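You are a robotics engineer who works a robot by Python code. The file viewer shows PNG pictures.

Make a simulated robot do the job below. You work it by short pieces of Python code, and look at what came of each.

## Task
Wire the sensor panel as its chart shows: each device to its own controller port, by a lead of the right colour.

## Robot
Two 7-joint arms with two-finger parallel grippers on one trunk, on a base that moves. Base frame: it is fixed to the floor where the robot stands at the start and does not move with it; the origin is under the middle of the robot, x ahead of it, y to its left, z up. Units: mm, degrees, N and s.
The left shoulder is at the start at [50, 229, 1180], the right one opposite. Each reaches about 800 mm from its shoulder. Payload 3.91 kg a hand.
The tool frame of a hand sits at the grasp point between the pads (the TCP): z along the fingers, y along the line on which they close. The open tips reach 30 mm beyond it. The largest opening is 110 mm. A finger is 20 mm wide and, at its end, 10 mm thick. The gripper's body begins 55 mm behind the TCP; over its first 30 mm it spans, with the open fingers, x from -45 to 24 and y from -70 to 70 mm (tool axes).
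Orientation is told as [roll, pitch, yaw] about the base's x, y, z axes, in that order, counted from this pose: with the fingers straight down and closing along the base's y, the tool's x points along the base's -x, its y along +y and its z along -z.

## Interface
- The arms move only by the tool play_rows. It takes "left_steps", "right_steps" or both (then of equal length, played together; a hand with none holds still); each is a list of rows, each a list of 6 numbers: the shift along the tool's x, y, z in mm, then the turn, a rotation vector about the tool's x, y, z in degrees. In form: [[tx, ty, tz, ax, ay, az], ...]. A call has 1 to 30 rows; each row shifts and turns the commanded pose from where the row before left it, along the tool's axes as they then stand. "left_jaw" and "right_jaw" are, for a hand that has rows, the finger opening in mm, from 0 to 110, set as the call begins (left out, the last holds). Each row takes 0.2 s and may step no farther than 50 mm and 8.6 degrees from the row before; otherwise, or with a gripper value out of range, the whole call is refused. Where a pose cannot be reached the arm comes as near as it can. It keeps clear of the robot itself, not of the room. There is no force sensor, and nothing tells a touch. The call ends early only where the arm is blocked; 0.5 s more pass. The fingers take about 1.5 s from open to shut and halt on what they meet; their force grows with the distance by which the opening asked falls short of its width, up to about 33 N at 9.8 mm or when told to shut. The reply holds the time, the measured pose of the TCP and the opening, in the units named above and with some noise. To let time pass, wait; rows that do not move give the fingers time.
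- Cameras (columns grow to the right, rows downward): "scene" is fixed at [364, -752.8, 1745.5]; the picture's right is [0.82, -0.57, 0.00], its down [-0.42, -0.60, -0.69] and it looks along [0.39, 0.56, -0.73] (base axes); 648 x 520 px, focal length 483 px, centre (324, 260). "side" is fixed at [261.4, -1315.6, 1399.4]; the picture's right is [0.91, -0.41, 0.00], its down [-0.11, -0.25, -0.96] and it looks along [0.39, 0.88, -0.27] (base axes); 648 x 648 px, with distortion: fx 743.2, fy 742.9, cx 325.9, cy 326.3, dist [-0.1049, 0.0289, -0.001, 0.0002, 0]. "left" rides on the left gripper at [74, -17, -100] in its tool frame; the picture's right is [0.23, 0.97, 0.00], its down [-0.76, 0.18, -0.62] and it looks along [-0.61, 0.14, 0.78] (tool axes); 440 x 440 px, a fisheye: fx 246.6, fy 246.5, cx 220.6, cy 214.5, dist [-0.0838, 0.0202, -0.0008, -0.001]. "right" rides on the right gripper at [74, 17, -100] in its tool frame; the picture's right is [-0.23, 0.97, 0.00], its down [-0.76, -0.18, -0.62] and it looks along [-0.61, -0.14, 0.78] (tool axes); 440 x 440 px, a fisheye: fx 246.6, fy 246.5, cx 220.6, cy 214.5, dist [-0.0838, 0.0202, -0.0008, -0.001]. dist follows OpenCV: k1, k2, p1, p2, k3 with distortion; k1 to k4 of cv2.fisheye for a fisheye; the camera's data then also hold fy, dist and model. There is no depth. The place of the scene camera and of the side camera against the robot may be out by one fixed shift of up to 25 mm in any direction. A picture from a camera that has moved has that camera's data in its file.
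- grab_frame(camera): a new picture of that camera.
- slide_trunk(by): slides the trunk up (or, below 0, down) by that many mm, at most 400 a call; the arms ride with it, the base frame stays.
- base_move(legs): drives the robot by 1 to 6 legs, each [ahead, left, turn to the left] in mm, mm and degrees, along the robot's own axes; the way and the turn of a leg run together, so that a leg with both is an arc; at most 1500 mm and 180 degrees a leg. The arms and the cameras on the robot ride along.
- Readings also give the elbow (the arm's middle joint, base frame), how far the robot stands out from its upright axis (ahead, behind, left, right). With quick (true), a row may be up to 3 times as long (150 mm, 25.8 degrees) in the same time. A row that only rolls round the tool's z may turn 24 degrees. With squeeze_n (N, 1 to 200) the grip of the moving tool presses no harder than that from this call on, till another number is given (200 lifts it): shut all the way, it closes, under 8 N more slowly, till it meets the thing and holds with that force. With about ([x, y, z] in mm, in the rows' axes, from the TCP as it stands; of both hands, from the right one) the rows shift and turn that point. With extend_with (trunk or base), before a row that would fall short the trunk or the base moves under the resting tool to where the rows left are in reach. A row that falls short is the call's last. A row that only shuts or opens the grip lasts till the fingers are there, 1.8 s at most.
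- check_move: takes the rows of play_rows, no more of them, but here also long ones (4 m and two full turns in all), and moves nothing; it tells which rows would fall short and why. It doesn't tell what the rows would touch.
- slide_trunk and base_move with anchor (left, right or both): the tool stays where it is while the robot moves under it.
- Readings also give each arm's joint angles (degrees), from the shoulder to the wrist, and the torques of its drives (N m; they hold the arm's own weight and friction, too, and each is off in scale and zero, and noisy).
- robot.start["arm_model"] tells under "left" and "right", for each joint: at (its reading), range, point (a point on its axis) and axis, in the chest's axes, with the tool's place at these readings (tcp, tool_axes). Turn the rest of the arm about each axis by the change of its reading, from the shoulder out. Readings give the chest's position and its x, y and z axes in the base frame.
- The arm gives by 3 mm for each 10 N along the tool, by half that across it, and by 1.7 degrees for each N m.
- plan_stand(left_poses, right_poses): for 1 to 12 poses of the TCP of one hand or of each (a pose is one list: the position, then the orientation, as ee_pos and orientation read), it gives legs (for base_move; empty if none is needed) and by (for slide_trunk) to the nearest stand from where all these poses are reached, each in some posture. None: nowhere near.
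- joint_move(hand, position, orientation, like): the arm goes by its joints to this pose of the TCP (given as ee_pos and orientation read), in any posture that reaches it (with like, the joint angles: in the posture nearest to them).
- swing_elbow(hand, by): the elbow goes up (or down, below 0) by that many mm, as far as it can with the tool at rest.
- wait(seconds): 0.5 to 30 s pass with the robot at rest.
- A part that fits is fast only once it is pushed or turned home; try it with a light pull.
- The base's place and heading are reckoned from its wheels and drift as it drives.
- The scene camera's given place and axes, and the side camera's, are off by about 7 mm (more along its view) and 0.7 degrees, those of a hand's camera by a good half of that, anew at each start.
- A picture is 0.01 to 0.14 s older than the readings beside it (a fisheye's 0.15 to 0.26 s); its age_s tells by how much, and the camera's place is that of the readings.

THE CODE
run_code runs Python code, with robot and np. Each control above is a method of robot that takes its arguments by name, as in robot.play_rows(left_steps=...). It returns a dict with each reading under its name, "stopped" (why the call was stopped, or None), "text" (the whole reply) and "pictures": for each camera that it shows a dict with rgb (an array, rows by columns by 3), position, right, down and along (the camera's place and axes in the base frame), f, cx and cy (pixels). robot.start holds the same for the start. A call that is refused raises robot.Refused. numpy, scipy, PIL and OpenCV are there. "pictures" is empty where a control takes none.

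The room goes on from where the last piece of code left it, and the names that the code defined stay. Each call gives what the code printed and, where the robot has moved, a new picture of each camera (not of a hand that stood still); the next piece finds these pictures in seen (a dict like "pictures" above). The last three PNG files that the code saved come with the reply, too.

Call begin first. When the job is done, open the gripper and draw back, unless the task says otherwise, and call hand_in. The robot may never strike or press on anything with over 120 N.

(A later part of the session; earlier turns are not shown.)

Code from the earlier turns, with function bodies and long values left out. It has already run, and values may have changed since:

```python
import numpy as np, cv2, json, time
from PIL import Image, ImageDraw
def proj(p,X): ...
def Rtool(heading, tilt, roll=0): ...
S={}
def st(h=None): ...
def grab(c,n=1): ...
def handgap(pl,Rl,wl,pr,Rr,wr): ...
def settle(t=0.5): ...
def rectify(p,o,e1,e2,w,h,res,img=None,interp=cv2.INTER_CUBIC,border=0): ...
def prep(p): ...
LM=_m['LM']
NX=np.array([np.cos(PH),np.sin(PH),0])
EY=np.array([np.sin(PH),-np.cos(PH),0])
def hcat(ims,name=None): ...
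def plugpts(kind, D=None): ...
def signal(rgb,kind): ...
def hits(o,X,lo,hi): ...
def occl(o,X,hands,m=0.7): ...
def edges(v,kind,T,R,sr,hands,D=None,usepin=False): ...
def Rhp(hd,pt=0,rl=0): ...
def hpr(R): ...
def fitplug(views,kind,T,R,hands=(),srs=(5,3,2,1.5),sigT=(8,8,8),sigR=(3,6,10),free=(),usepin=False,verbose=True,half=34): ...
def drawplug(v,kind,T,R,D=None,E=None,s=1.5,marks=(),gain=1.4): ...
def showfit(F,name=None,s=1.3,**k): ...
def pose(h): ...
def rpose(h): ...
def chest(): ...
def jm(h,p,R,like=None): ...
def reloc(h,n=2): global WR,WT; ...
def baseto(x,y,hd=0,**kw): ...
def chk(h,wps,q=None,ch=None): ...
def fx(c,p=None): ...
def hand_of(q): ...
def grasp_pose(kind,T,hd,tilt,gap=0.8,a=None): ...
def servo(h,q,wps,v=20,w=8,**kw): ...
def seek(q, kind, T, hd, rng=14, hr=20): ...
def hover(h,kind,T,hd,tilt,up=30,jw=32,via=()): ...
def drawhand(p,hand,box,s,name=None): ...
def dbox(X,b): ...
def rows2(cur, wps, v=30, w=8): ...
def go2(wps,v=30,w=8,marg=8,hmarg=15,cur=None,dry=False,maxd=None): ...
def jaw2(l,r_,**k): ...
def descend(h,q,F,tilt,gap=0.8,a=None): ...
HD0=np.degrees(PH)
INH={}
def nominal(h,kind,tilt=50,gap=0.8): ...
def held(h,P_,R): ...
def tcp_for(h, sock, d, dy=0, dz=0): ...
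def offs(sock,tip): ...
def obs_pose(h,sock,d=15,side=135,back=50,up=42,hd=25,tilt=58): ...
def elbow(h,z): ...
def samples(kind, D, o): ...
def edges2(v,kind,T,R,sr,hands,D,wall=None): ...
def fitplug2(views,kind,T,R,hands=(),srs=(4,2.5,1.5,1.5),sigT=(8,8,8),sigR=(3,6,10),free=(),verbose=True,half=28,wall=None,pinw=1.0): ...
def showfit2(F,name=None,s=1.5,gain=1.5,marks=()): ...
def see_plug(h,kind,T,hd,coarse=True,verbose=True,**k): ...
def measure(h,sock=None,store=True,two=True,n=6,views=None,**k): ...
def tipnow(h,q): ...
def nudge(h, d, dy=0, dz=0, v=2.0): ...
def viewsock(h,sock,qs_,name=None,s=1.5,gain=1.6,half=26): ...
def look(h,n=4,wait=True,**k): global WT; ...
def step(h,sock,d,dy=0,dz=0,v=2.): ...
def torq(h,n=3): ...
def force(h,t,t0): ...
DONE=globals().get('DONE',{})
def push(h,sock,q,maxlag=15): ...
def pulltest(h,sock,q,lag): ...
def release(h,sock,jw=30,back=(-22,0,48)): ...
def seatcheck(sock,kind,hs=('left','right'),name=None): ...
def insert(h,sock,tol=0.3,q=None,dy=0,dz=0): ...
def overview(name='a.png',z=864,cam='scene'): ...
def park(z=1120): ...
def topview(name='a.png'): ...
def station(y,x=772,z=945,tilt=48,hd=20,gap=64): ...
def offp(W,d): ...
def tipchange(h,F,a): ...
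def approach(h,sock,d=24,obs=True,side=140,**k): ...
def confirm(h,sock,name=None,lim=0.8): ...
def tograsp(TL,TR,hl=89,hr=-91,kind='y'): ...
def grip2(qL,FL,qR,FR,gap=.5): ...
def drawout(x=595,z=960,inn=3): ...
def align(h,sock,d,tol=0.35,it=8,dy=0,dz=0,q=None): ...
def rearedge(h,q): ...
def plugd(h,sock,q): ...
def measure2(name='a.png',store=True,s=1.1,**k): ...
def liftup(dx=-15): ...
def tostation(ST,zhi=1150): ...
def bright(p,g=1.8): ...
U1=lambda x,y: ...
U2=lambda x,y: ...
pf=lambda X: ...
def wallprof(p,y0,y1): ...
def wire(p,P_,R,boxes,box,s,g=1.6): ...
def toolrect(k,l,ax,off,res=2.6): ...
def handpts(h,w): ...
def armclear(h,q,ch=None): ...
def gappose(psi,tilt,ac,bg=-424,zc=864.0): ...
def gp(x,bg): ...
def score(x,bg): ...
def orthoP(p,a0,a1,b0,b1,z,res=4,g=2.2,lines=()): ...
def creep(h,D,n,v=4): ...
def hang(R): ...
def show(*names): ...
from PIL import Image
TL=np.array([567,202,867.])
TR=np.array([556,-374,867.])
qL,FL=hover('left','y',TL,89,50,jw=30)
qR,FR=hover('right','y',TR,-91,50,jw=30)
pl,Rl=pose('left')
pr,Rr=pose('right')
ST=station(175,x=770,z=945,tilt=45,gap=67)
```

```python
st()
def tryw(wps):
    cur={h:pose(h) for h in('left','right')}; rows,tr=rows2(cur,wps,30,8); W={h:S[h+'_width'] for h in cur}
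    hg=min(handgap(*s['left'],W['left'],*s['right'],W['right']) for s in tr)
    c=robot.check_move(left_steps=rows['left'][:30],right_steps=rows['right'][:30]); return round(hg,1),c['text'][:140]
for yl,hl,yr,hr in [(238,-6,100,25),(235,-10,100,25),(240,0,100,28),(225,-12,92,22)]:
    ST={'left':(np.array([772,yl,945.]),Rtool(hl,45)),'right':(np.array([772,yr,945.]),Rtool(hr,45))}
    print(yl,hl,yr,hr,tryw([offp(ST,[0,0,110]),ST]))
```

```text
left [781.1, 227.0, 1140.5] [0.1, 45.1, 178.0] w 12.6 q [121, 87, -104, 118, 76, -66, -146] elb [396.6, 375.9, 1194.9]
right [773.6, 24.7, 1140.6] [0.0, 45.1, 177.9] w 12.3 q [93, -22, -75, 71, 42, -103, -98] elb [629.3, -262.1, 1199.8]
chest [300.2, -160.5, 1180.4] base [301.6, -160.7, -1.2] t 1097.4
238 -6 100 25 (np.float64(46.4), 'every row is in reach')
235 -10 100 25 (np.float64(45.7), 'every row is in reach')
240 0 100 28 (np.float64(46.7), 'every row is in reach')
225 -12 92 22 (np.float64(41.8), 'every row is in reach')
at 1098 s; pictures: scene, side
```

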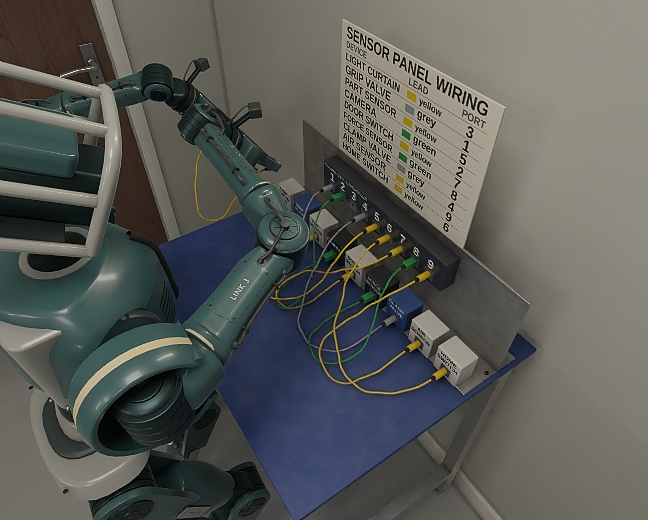

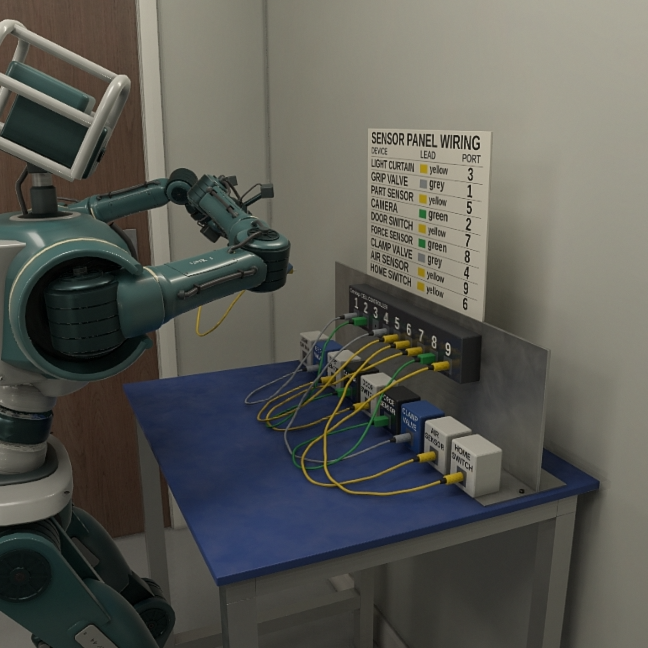

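```python
ST={'left':(np.array([772,228,940.]),Rtool(-10,45)),'right':(np.array([772,103,940.]),Rtool(24,45))}
go2([offp(ST,[0,0,110]),ST],hmarg=10)
F,G=measure2(); st()
```

```text
y T [801.75 221.08 917.03] hpr [-9.85 -4.54 -0.05] sdtip [0.16 0.16 0.42] sdR [0.4  1.51 0.46] n [39, 23] e [0.11 0.09] {}
 loc [(5, 0.11), (8, 0.05)] inhand T [ 6.32  0.7  38.26] tip change(plug axes) [-0.63 -0.68  1.07] rot [-0.   -0.47  0.13] 
y T [801.2  114.58 916.12] hpr [23.92 -4.54 -0.1 ] sdtip [0.13 0.15 0.3 ] sdR [0.4  1.28 0.46] n [39, 45] e [0.09 0.15] {}
 loc [(8, 0.05), (5, 0.11)] inhand T [ 5.65  0.55 38.54] tip change(plug axes) [-0.85 -0.53  0.42] rot [-0.   -0.66  0.1 ] 
rear -28.499999999999865 -28.499999999999865
left [794.3, 199.1, 939.8] [0.0, 45.1, 167.7] w 12.6 q [96, 82, -119, 115, 48, -31, -134] elb [424.3, 375.6, 1185.0]
right [790.8, 74.9, 941.5] [0.1, 44.9, -158.3] w 12.3 q [73, -20, -93, 65, 32, -68, -107] elb [618.5, -270.1, 1104.5]
chest [299.9, -157.8, 1186.8] base [300.7, -160.0, -1.2] t 1100.1
at 1100 s; pictures: scene, right, left, side, a.png
```

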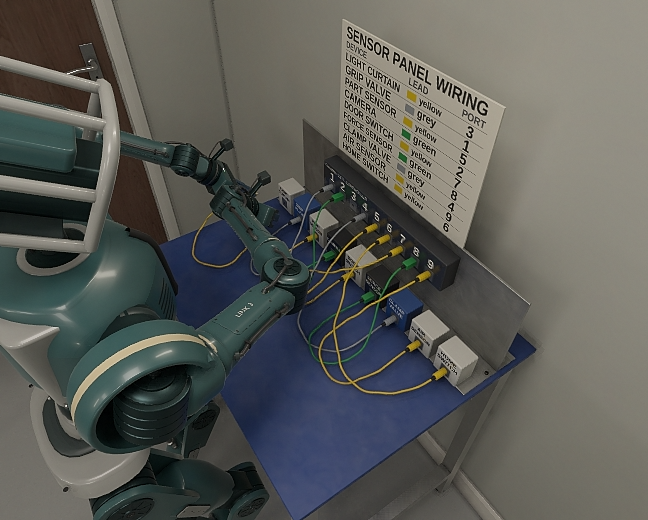

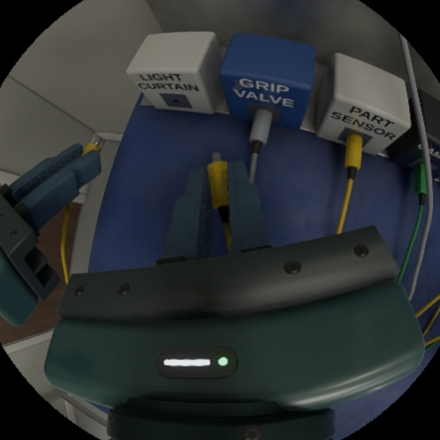

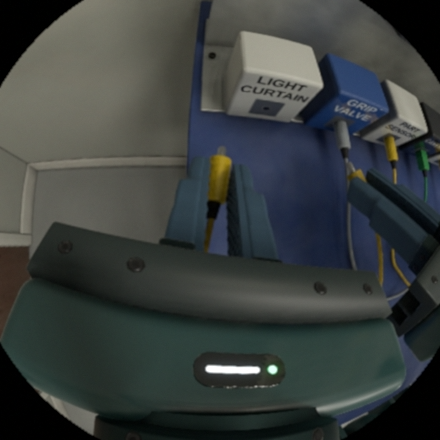

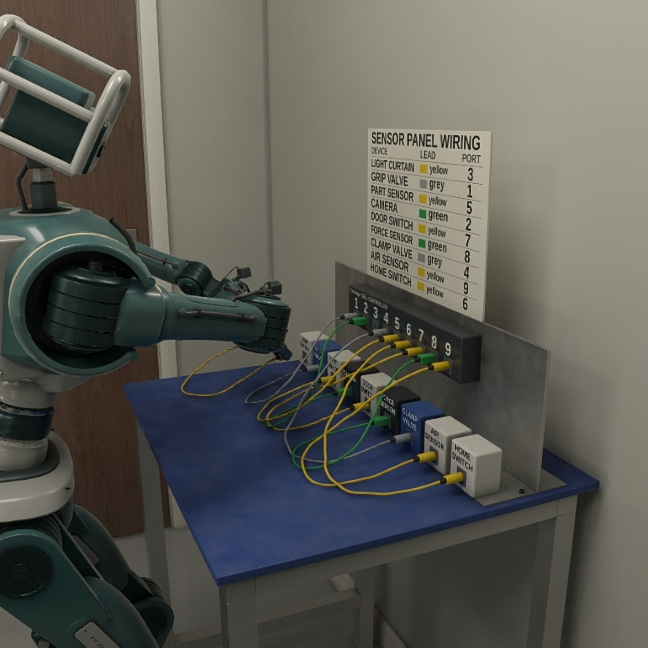

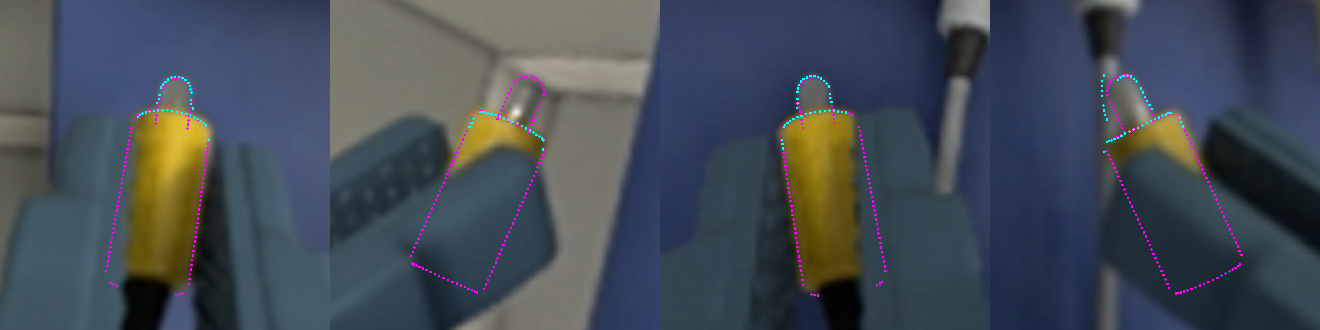

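```python
I1={h:dict(INH[h]) for h in INH}
ST={'left':(np.array([775,200,928.]),Rtool(-10,45)),'right':(np.array([775,82,945.]),Rtool(22,45))}
go2([ST],hmarg=10,v=12)
nominal('left','y'); nominal('right','y')
F,G=measure2()
```

```text
y T [805.92 191.56 905.86] hpr [-9.79 -3.98 -0.  ] sdtip [0.15 0.15 0.34] sdR [0.4  1.27 0.45] n [40, 45] e [0.1  0.12] {}
 loc [(7, 0.05), (9, 0.03)] inhand T [ 6.3   0.69 38.47] tip change(plug axes) [-0.47 -0.66  1.02] rot [-0.   -1.02  0.2 ] 
y T [803.42  91.49 920.26] hpr [22.19 -4.58 -0.1 ] sdtip [0.13 0.15 0.26] sdR [0.4  1.2  0.45] n [38, 49] e [0.16 0.09] {}
 loc [(9, 0.03), (7, 0.05)] inhand T [ 5.71  0.52 38.44] tip change(plug axes) [-0.89 -0.5   0.5 ] rot [-0.   -0.52  0.12] 
rear -28.399999999999864 -28.599999999999866
at 1102 s; pictures: scene, right, left, side, a.png
```

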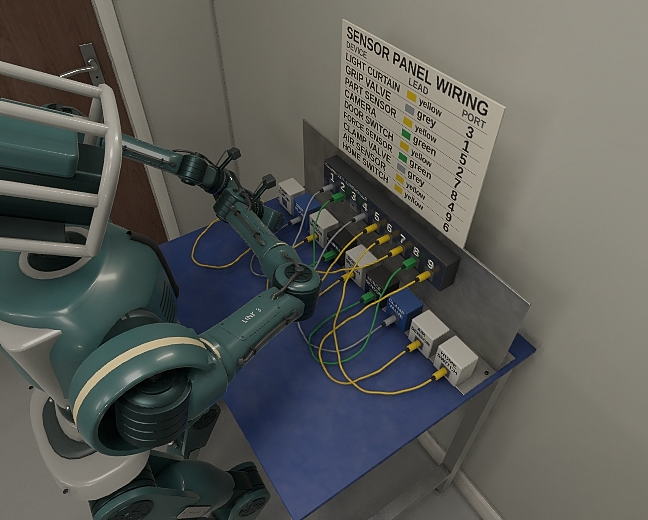

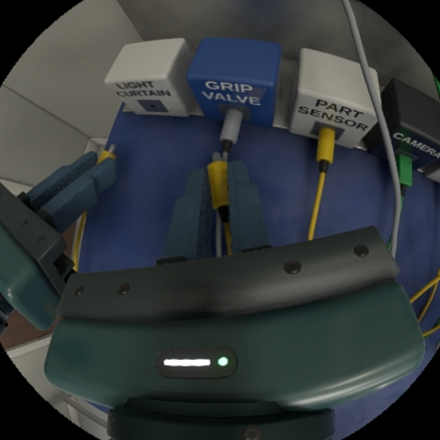

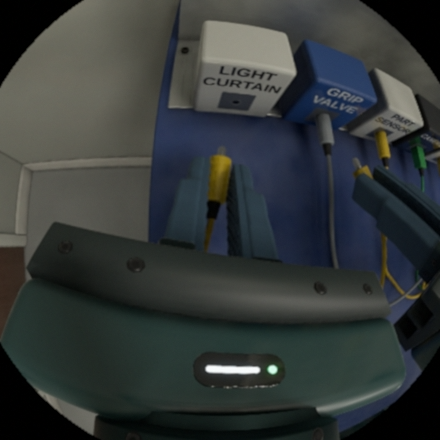

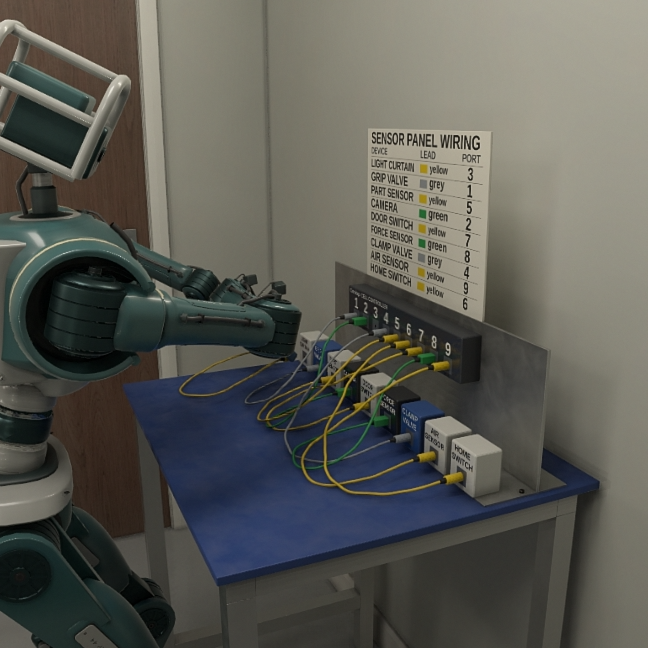

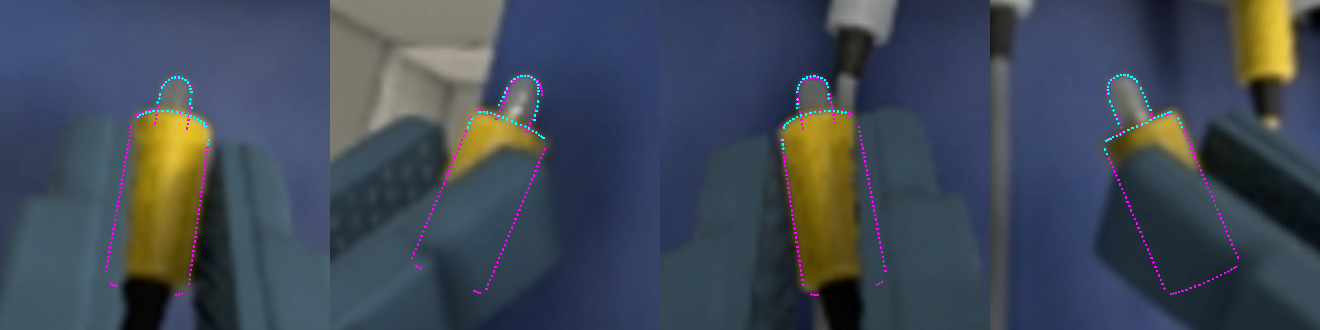

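```python
W=approach('left','D1',d=18,obs=False); print(W)
go2([{'right':([770,75,1045],Rtool(15,45))},{'right':([770,0,1085],Rtool(8,45))}],hmarg=10)
go2([{'left':(W['left'][0]+[-12,0,14],W['left'][1])},{'left':W['left'],'v':12}],hmarg=10,marg=5)
q=look('left'); print(q['n'],q['err'])
assert q['n']>=5
ok=insert('left','D1',dz=0.1); print(ok)
```

```text
{'left': (array([802.95, 177.22, 906.96]), array([[ 0.66, -0.02,  0.75],
       [-0.01, -1.  , -0.01],
       [ 0.75,  0.  , -0.66]]))}
8 0.04558114203910306
 align D1 (18.8 -1.2 -0.1) (2.8 0.7 0.6) (2.0 0.1 0.3) ang [-0.12 -0.05  0.13] n 7
 slip before -0.06
 depth/lag/slip(left,up): 0.5/0.5/-0.0(0.3,0.3) -1.1/0.9/0.1(-0.0,0.5) -1.9/2.1/0.1(-0.1,0.4) -3.4/3.1/0.1(-0.0,0.6) -4.5/4.5/0.1(-0.1,0.5) -5.1/6.4/0.1(-0.0,0.5) -9.0/5.0/-0.0(0.0,0.5) -9.3/6.7/-0.0(-0.1,0.4) -9.4/8.6/0.0(-0.0,0.4)
D1 home
 pull: depth -9.35 -> -9.31, pushed again -9.31
True
at 1123 s; pictures: scene, right, left, side
```

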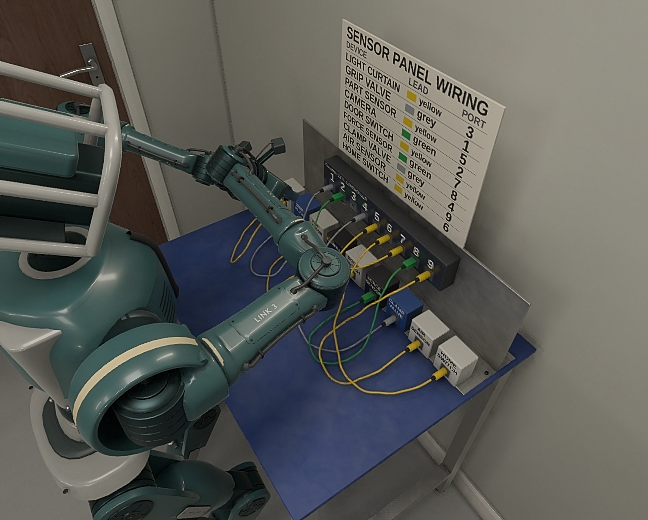

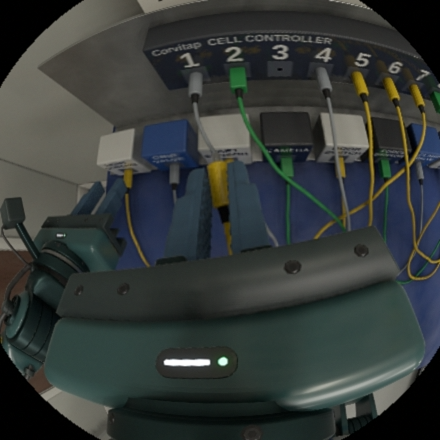

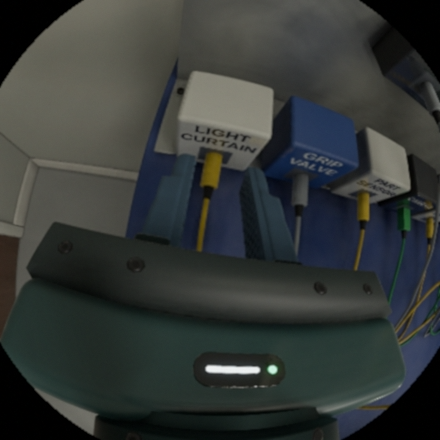

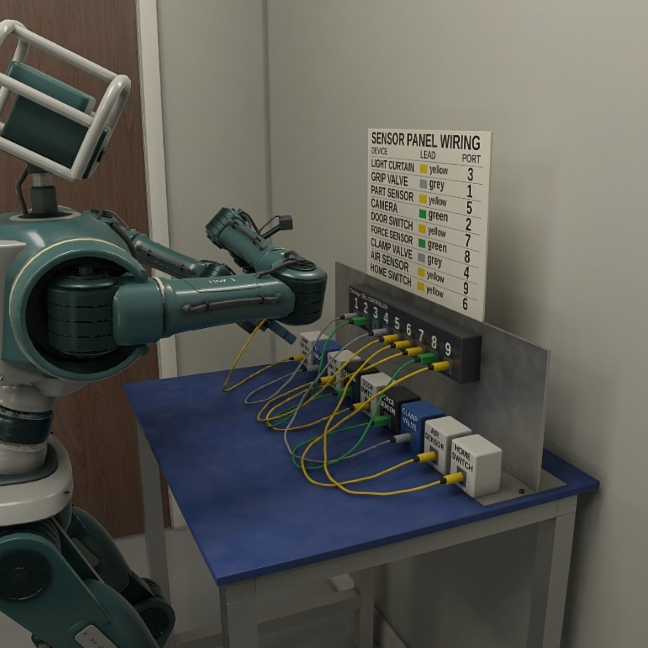

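```python
W=approach('right','P3',d=18,up=68,side=150); print(W)
go2([{'left':([795,185,1040],Rtool(-5,50))}],hmarg=10)
go2([{'right':(W['right'][0]+[-35,0,50],W['right'][1])},{'left':W['left']},{'right':W['right'],'v':12}],hmarg=8,marg=5)
F=measure('right',store=False)[1]; showfit2(F,'a.png',s=1.1); st()
```

```text
{'right': (array([ 859.3 ,  -55.81, 1032.25]), array([[ 0.65, -0.02,  0.76],
       [-0.01, -1.  , -0.01],
       [ 0.76,  0.  , -0.65]])), 'left': (array([ 857.81,   93.63, 1079.62]), array([[ 0.48, -0.42,  0.77],
       [-0.22, -0.91, -0.36],
       [ 0.85,  0.  , -0.53]]))}
y T [ 891.23  -56.47 1011.12] hpr [-1.   -1.59 -0.13] sdtip [0.4  0.21 0.82] sdR [0.4  3.4  0.49] n [20, 14] e [0.07 0.31] {}
 loc [(11, 0.04), (10, 0.02)] inhand T [ 5.61  0.67 38.55] tip change(plug axes) [ 0.03 -0.18 -0.4 ] rot [ 0.    1.53 -0.19] 
left [875.3, 60.2, 1079.2] [0.4, 57.8, 153.1] w 29.9 q [102, 64, -105, 110, 62, -32, -142] elb [510.1, 337.7, 1209.9]
right [871.3, -87.0, 1031.8] [0.2, 49.5, 177.0] w 12.3 q [82, -1, -85, 80, 32, -87, -98] elb [652.3, -369.6, 1138.7]
chest [300.2, -158.7, 1185.4] base [300.7, -160.0, -1.2] t 1128.1
at 1128 s; pictures: scene, right, left, side, a.png
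```

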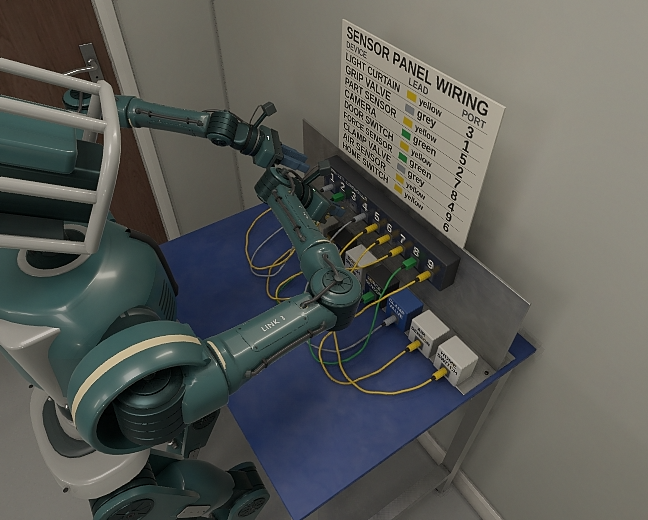

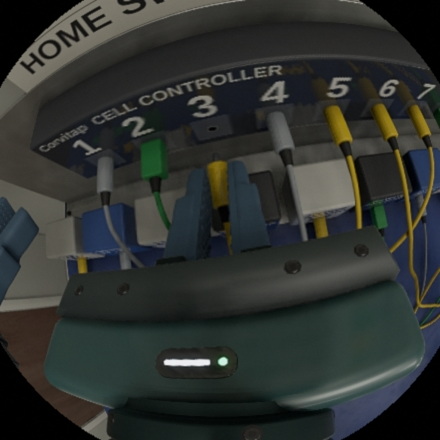

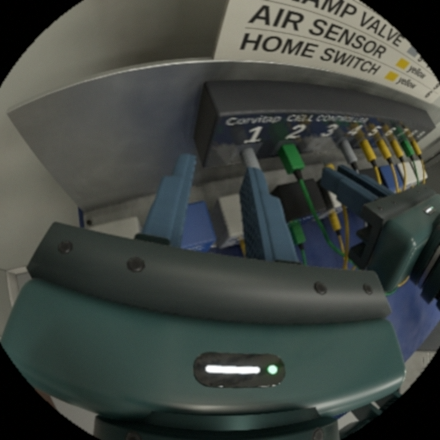

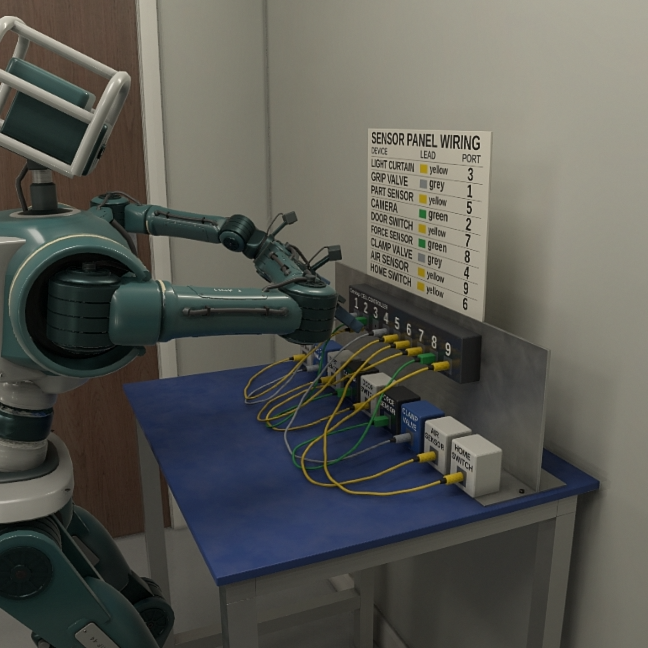

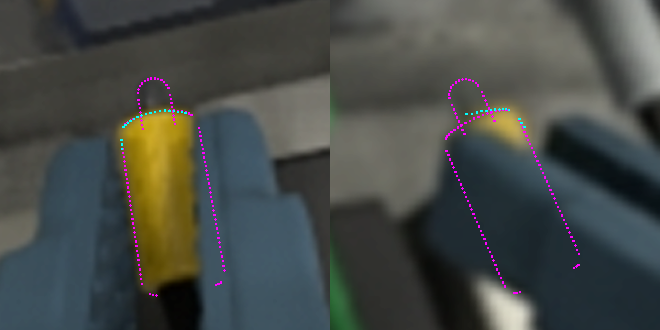

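```python
ok=insert('right','P3',dz=0.3); print(ok,DONE)
```

```text
align P3 (19.0 0.5 -0.3) (2.7 0.6 0.3) (2.7 0.4 0.2) (1.9 -0.1 0.2) ang [-0.08  0.1   0.26] n 11
 slip before 0.07
 depth/lag/slip(left,up): 0.4/0.5/0.1(0.0,0.1) -1.0/1.1/0.1(-0.2,0.4) -2.3/1.8/0.1(-0.1,0.4) -3.5/3.1/0.1(-0.1,0.4) -4.5/4.6/0.1(-0.1,0.4) -7.3/4.3/-0.0(-0.1,0.4) -9.3/4.7/-0.1(-0.1,0.3) -9.4/6.7/-0.0(-0.1,0.3) -9.4/8.7/0.0(-0.1,0.3)
P3 home
 pull: depth -9.36 -> -9.34, pushed again -9.44
True {'D6': 'g', 'P8': 'g', 'D5': 'y', 'P7': 'y', 'D4': 'g', 'P2': 'g', 'D3': 'y', 'P5': 'y', 'D7': 's', 'P4': 's', 'D8': 'y', 'P9': 'y', 'D9': 'y', 'P6': 'y', 'D2': 's', 'P1': 's', 'D1': 'y', 'P3': 'y'}
at 1147 s; pictures: scene, right, side
```

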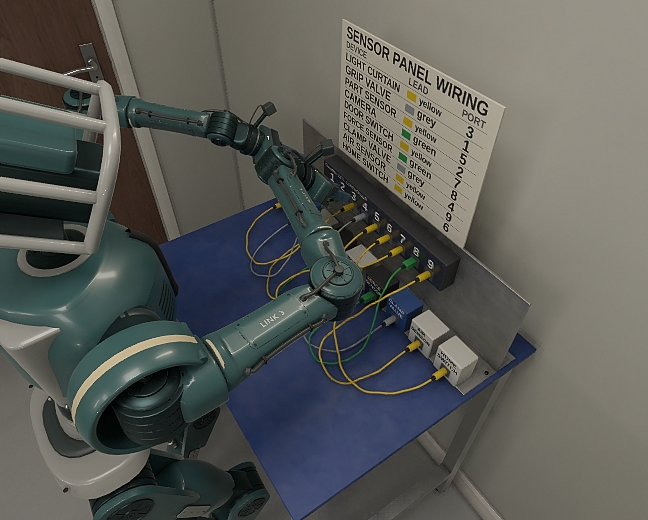

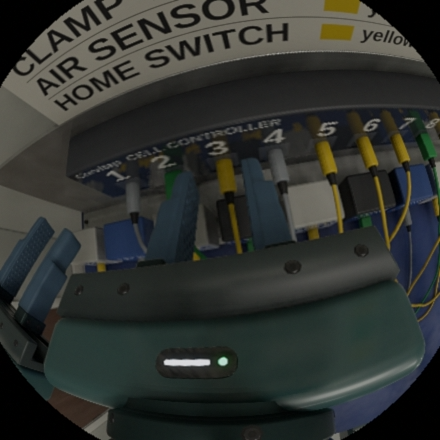

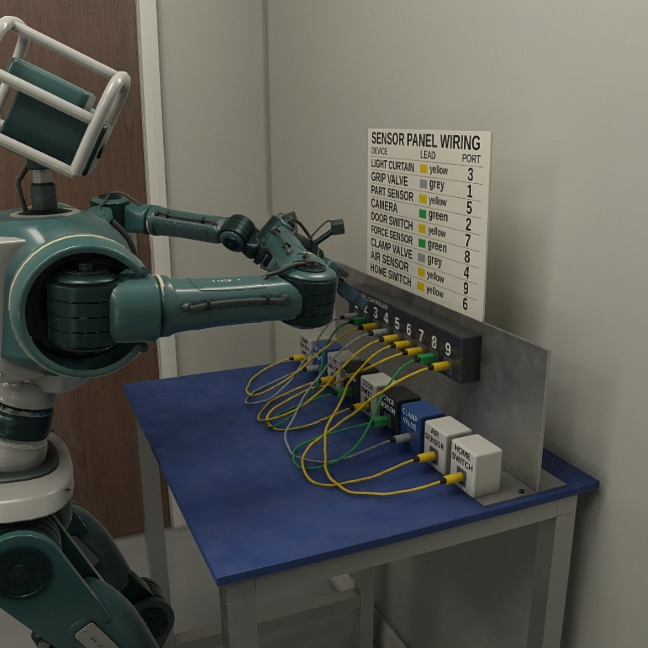

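```python
go2([{'left':([815,130,1115],Rtool(-10,52)),'right':([815,-70,1115],Rtool(0,50))},{'left':([780,130,1090],Rtool(0,50)),'right':([780,-130,1090],Rtool(0,50))}],hmarg=8)
jaw2(100,100); settle()
VW=[]
for yl,yr in [(130,-130),(0,-250),(-90,-400)]:
    go2([{'left':([780,yl,1090],Rtool(0,50)),'right':([780,yr,1090],Rtool(0,50))}],hmarg=8)
    settle(); VW+= [look('left',5,wait=False),look('right',5,wait=False)]
print([(v['n'],round(float(v['err']),2)) for v in VW])
def tile(sock):
    kind=DONE[sock]; X=LM[sock]['X']
    vs=sorted(VW,key=lambda v:abs(v['position'][1]-X[1]))
    out=[]
    for v in vs[:4]:
        uv=proj(v,np.array([X,X-NX*30]))
        m=prep(v)['m']
        if all(0<=a<440 and 0<=b<440 and m[int(b),int(a)] for a,b in uv): out.append(v)
    v=out[0] if out else vs[0]
    im=Image.fromarray(rectify(v,X+NX*22-EY*20,EY,-NX,40,70,4)); d=ImageDraw.Draw(im)
    d.text((2,2),sock+' '+kind,fill=(255,0,0)); d.line([0,88,18,88],fill=(255,0,0)); d.line([142,88,160,88],fill=(255,0,0))
    try:
        F=fitplug2(out[:2],kind,X-NX*.3,Rhp(HD0),[hand_of(v) for v in out[:2]],wall=X@NX+1.2,pinw=.01,sigT=(3,.5,.3),sigR=(1,1,1),verbose=False,srs=(3,2,1.5))
        print(sock,kind,'(gap,left,up)',np.round(offs(sock,F['T']),1),'n',F['n'])
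    except Exception as e: print(sock,'fit failed',e)
    return np.array(im)
top=np.hstack([tile('P%d'%i) for i in range(1,10)]); bot=np.hstack([tile('D%d'%i) for i in range(1,10)])
Image.fromarray(np.vstack([top,bot])).save('a.png')
```

```text
[(10, 0.04), (17, 0.05), (15, 0.06), (13, 0.05), (16, 0.05), (7, 0.07)]
P1 s (gap,left,up) [ 0.6 -0.   0.1] n [78, 78]
P2 g (gap,left,up) [ 0.8  0.  -0. ] n [94, 94]
P3 y (gap,left,up) [ 0.3 -0.3  0.2] n [91, 90]
P4 s (gap,left,up) [ 0.2 -0.1 -0.1] n [79, 82]
P5 y (gap,left,up) [ 0.3 -0.4  0.1] n [91, 91]
P6 y (gap,left,up) [ 0.2 -0.2  0.3] n [91, 91]
P7 y (gap,left,up) [ 0.3 -0.2  0.2] n [91, 91]
P8 g (gap,left,up) [ 1.   0.1 -0.2] n [94, 94]
P9 y (gap,left,up) [ 0.4 -0.1  0.2] n [91, 91]
D1 y (gap,left,up) [ 0.6 -0.2  0.4] n [91, 91]
D2 s (gap,left,up) [-1.2 -0.4  0. ] n [71]
D3 y (gap,left,up) [ 0.7 -0.4  0.4] n [91, 91]
D4 g (gap,left,up) [1.  0.1 0.1] n [94, 91]
D5 y (gap,left,up) [ 0.8 -0.2 -0. ] n [0, 91]
D6 g (gap,left,up) [ 0.8 -0.3  0. ] n [94]
D7 s (gap,left,up) [0.7 0.2 0.1] n [68, 83]
D8 y (gap,left,up) [0.9 0.2 0.4] n [91, 88]
D9 y (gap,left,up) [ 0.9  0.1 -0. ] n [91, 0]
at 1156 s; pictures: scene, right, left, side, a.png
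```

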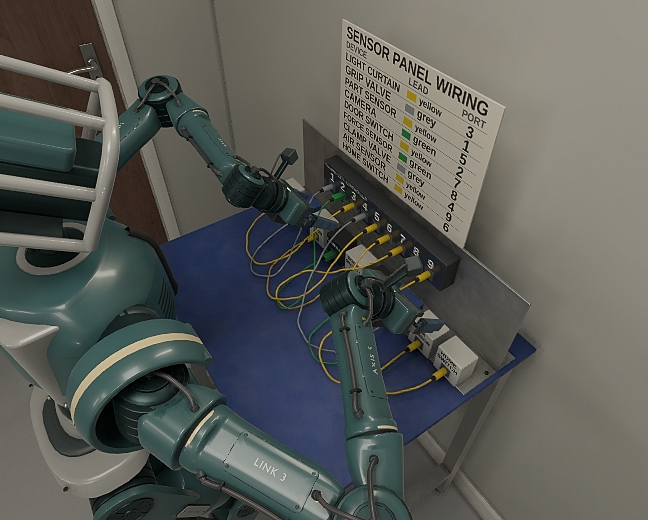

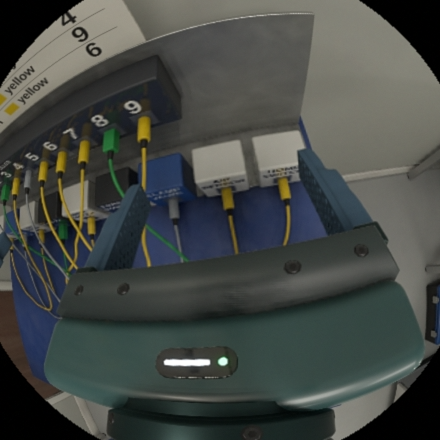

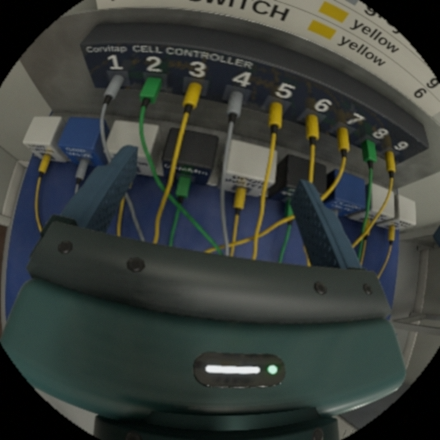

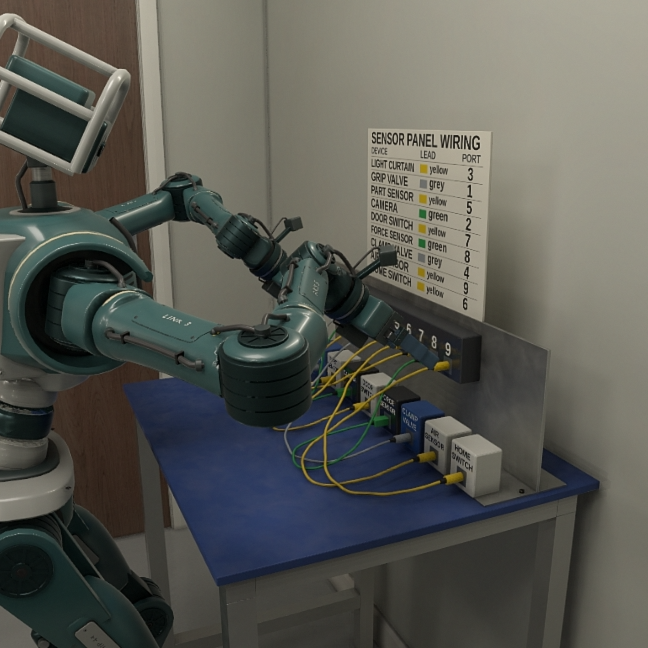

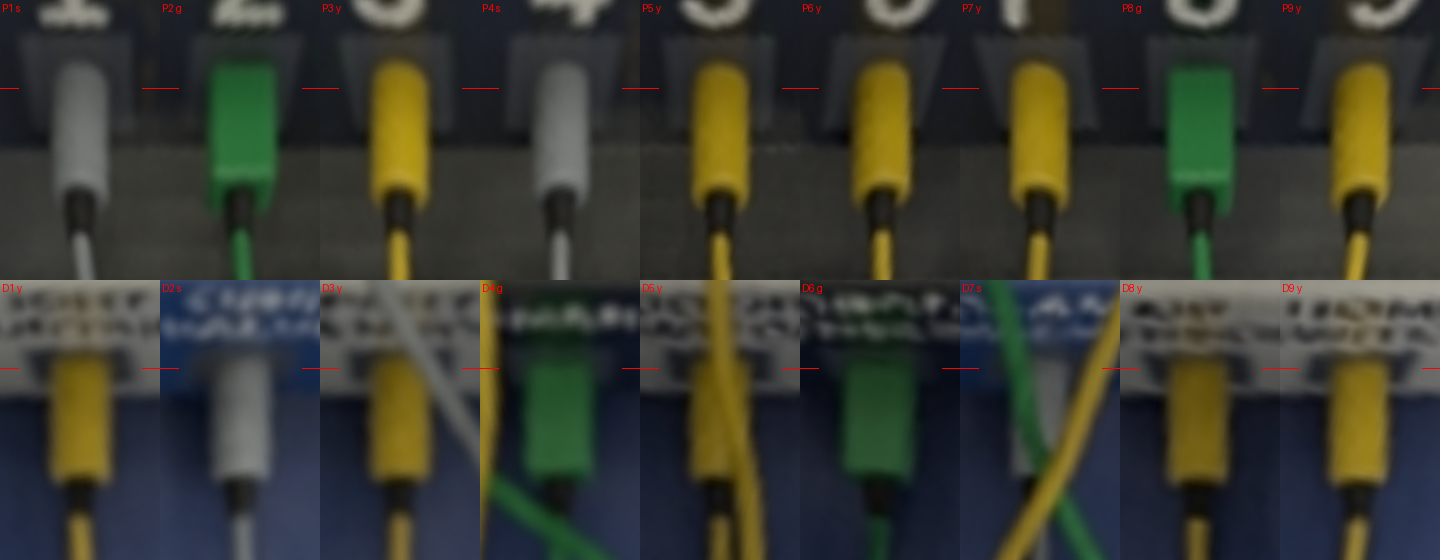

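```python
go2([{'left':([770,0,1150],Rtool(0,48)),'right':([770,-380,1150],Rtool(0,48))}],hmarg=8)
baseto(0,-147); settle(1.0); st()
p=grab('scene',6); Image.fromarray(p['rgb'][10:430,200:540]).resize((1020,1260),Image.LANCZOS).save('a.png')
p=grab('side',6); Image.fromarray(p['rgb'][115:520,225:565]).resize((1020,1215),Image.LANCZOS).save('b.png')
```

```text
left [497.6, -14.3, 1151.9] [0.4, 48.1, 178.1] w 100.1 q [112, 45, -94, 125, 62, -82, -98] elb [292.3, 283.2, 1263.7]
right [480.7, -395.9, 1151.3] [0.4, 47.9, 178.2] w 99.7 q [87, 62, -66, 129, 59, -87, -117] elb [210.9, -642.1, 1180.4]
chest [12.7, -143.3, 1180.5] base [11.0, -142.4, -1.4] t 1160.4
at 1160 s; pictures: scene, right, left, side, a.png, b.png
```

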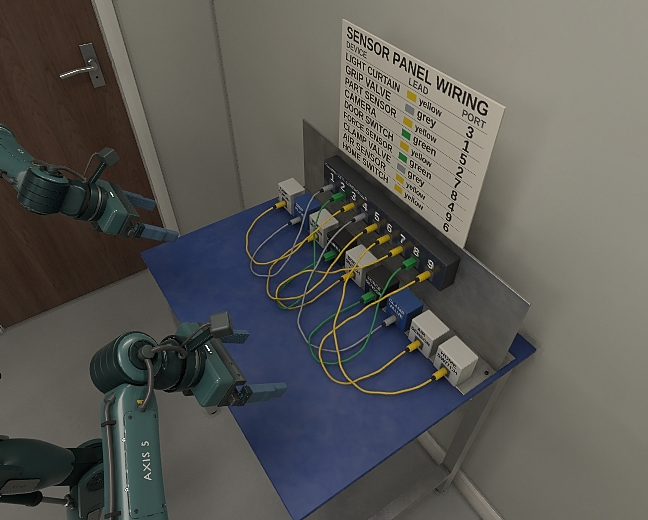

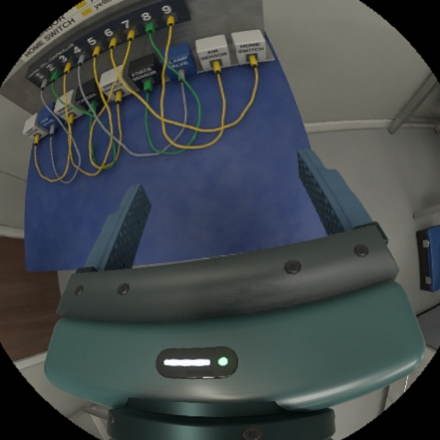

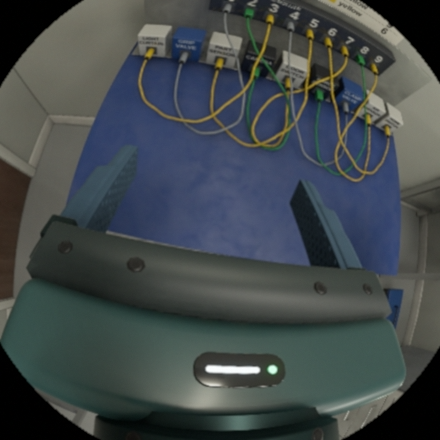

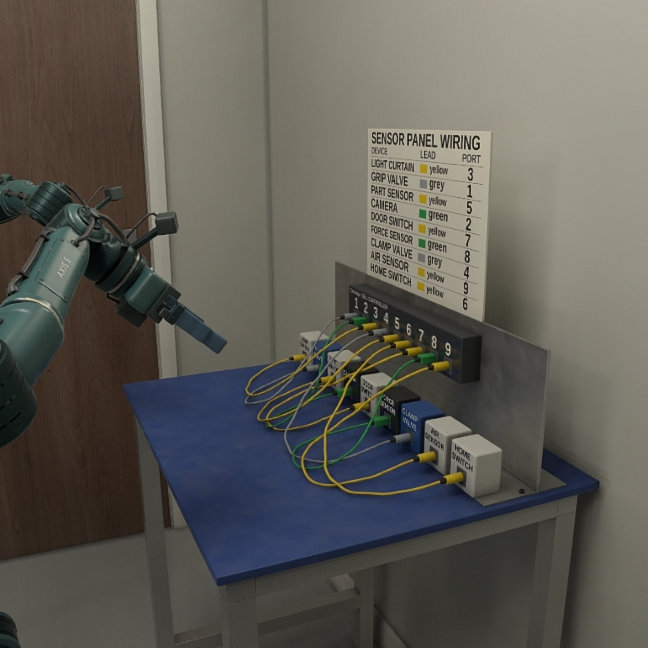

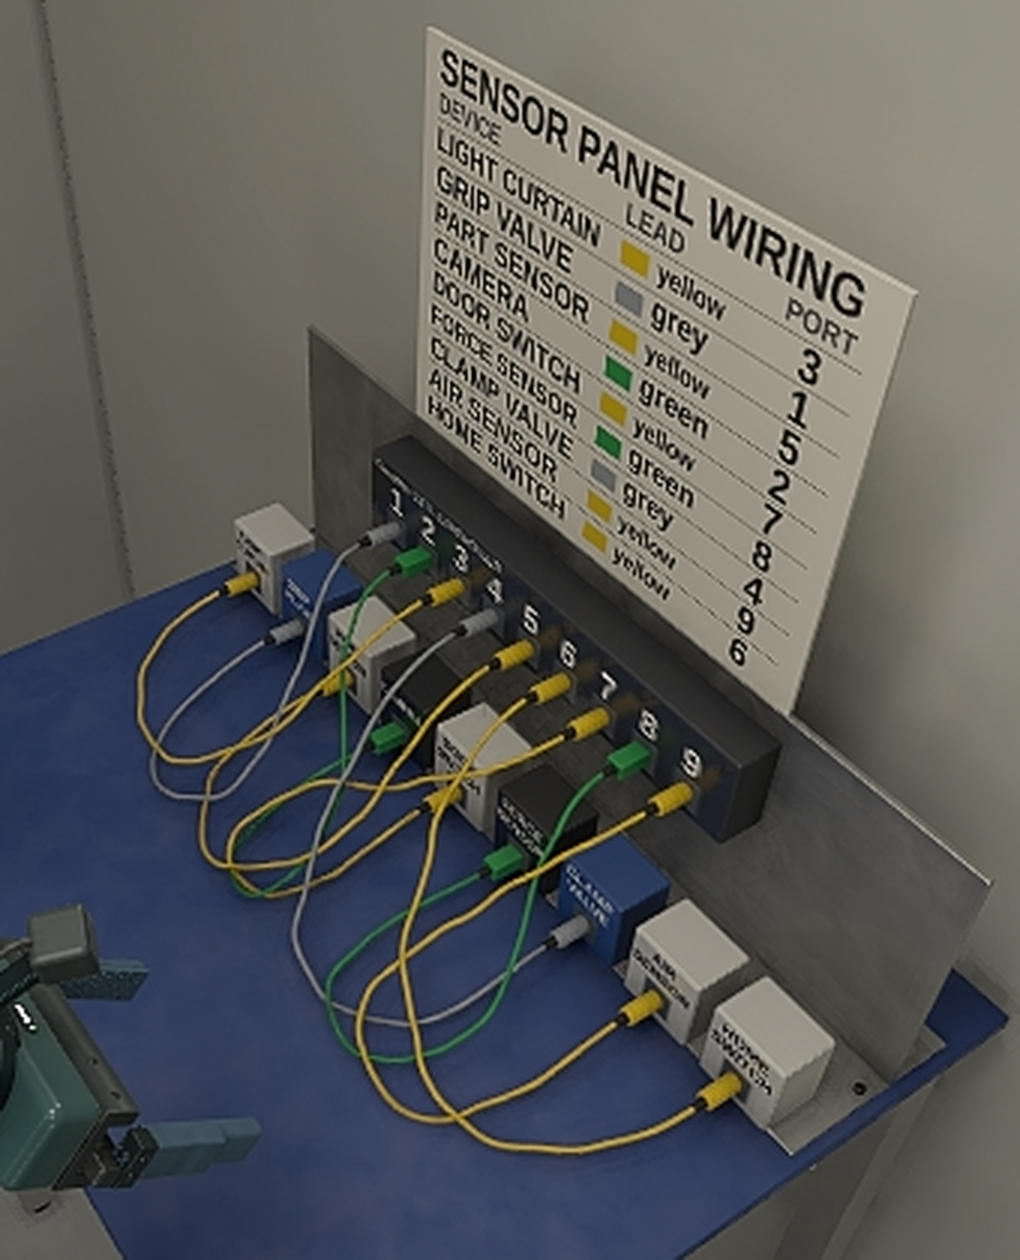

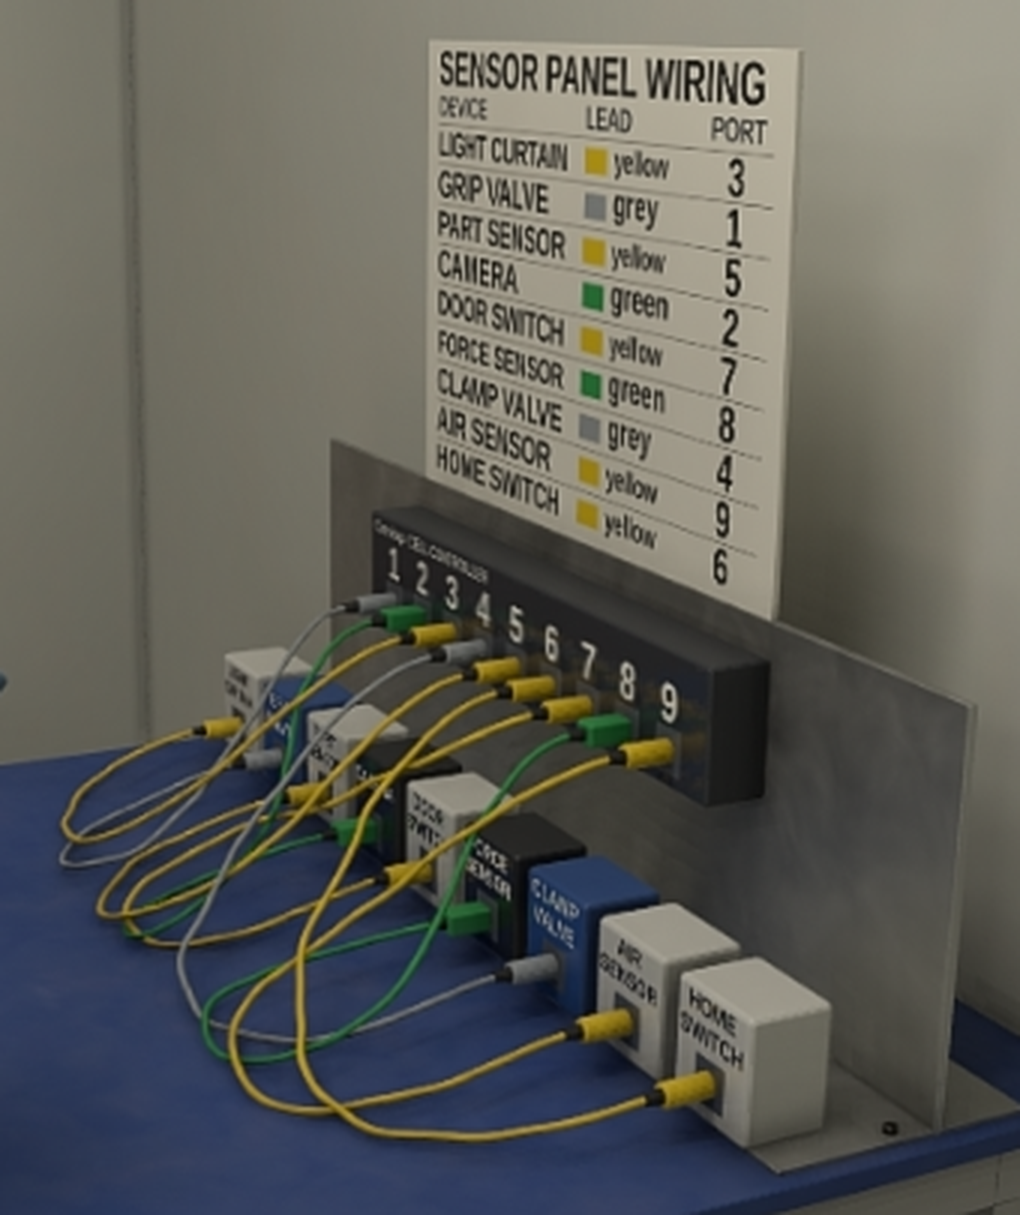

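Request:
hand_in()

```text
Handed in.
```

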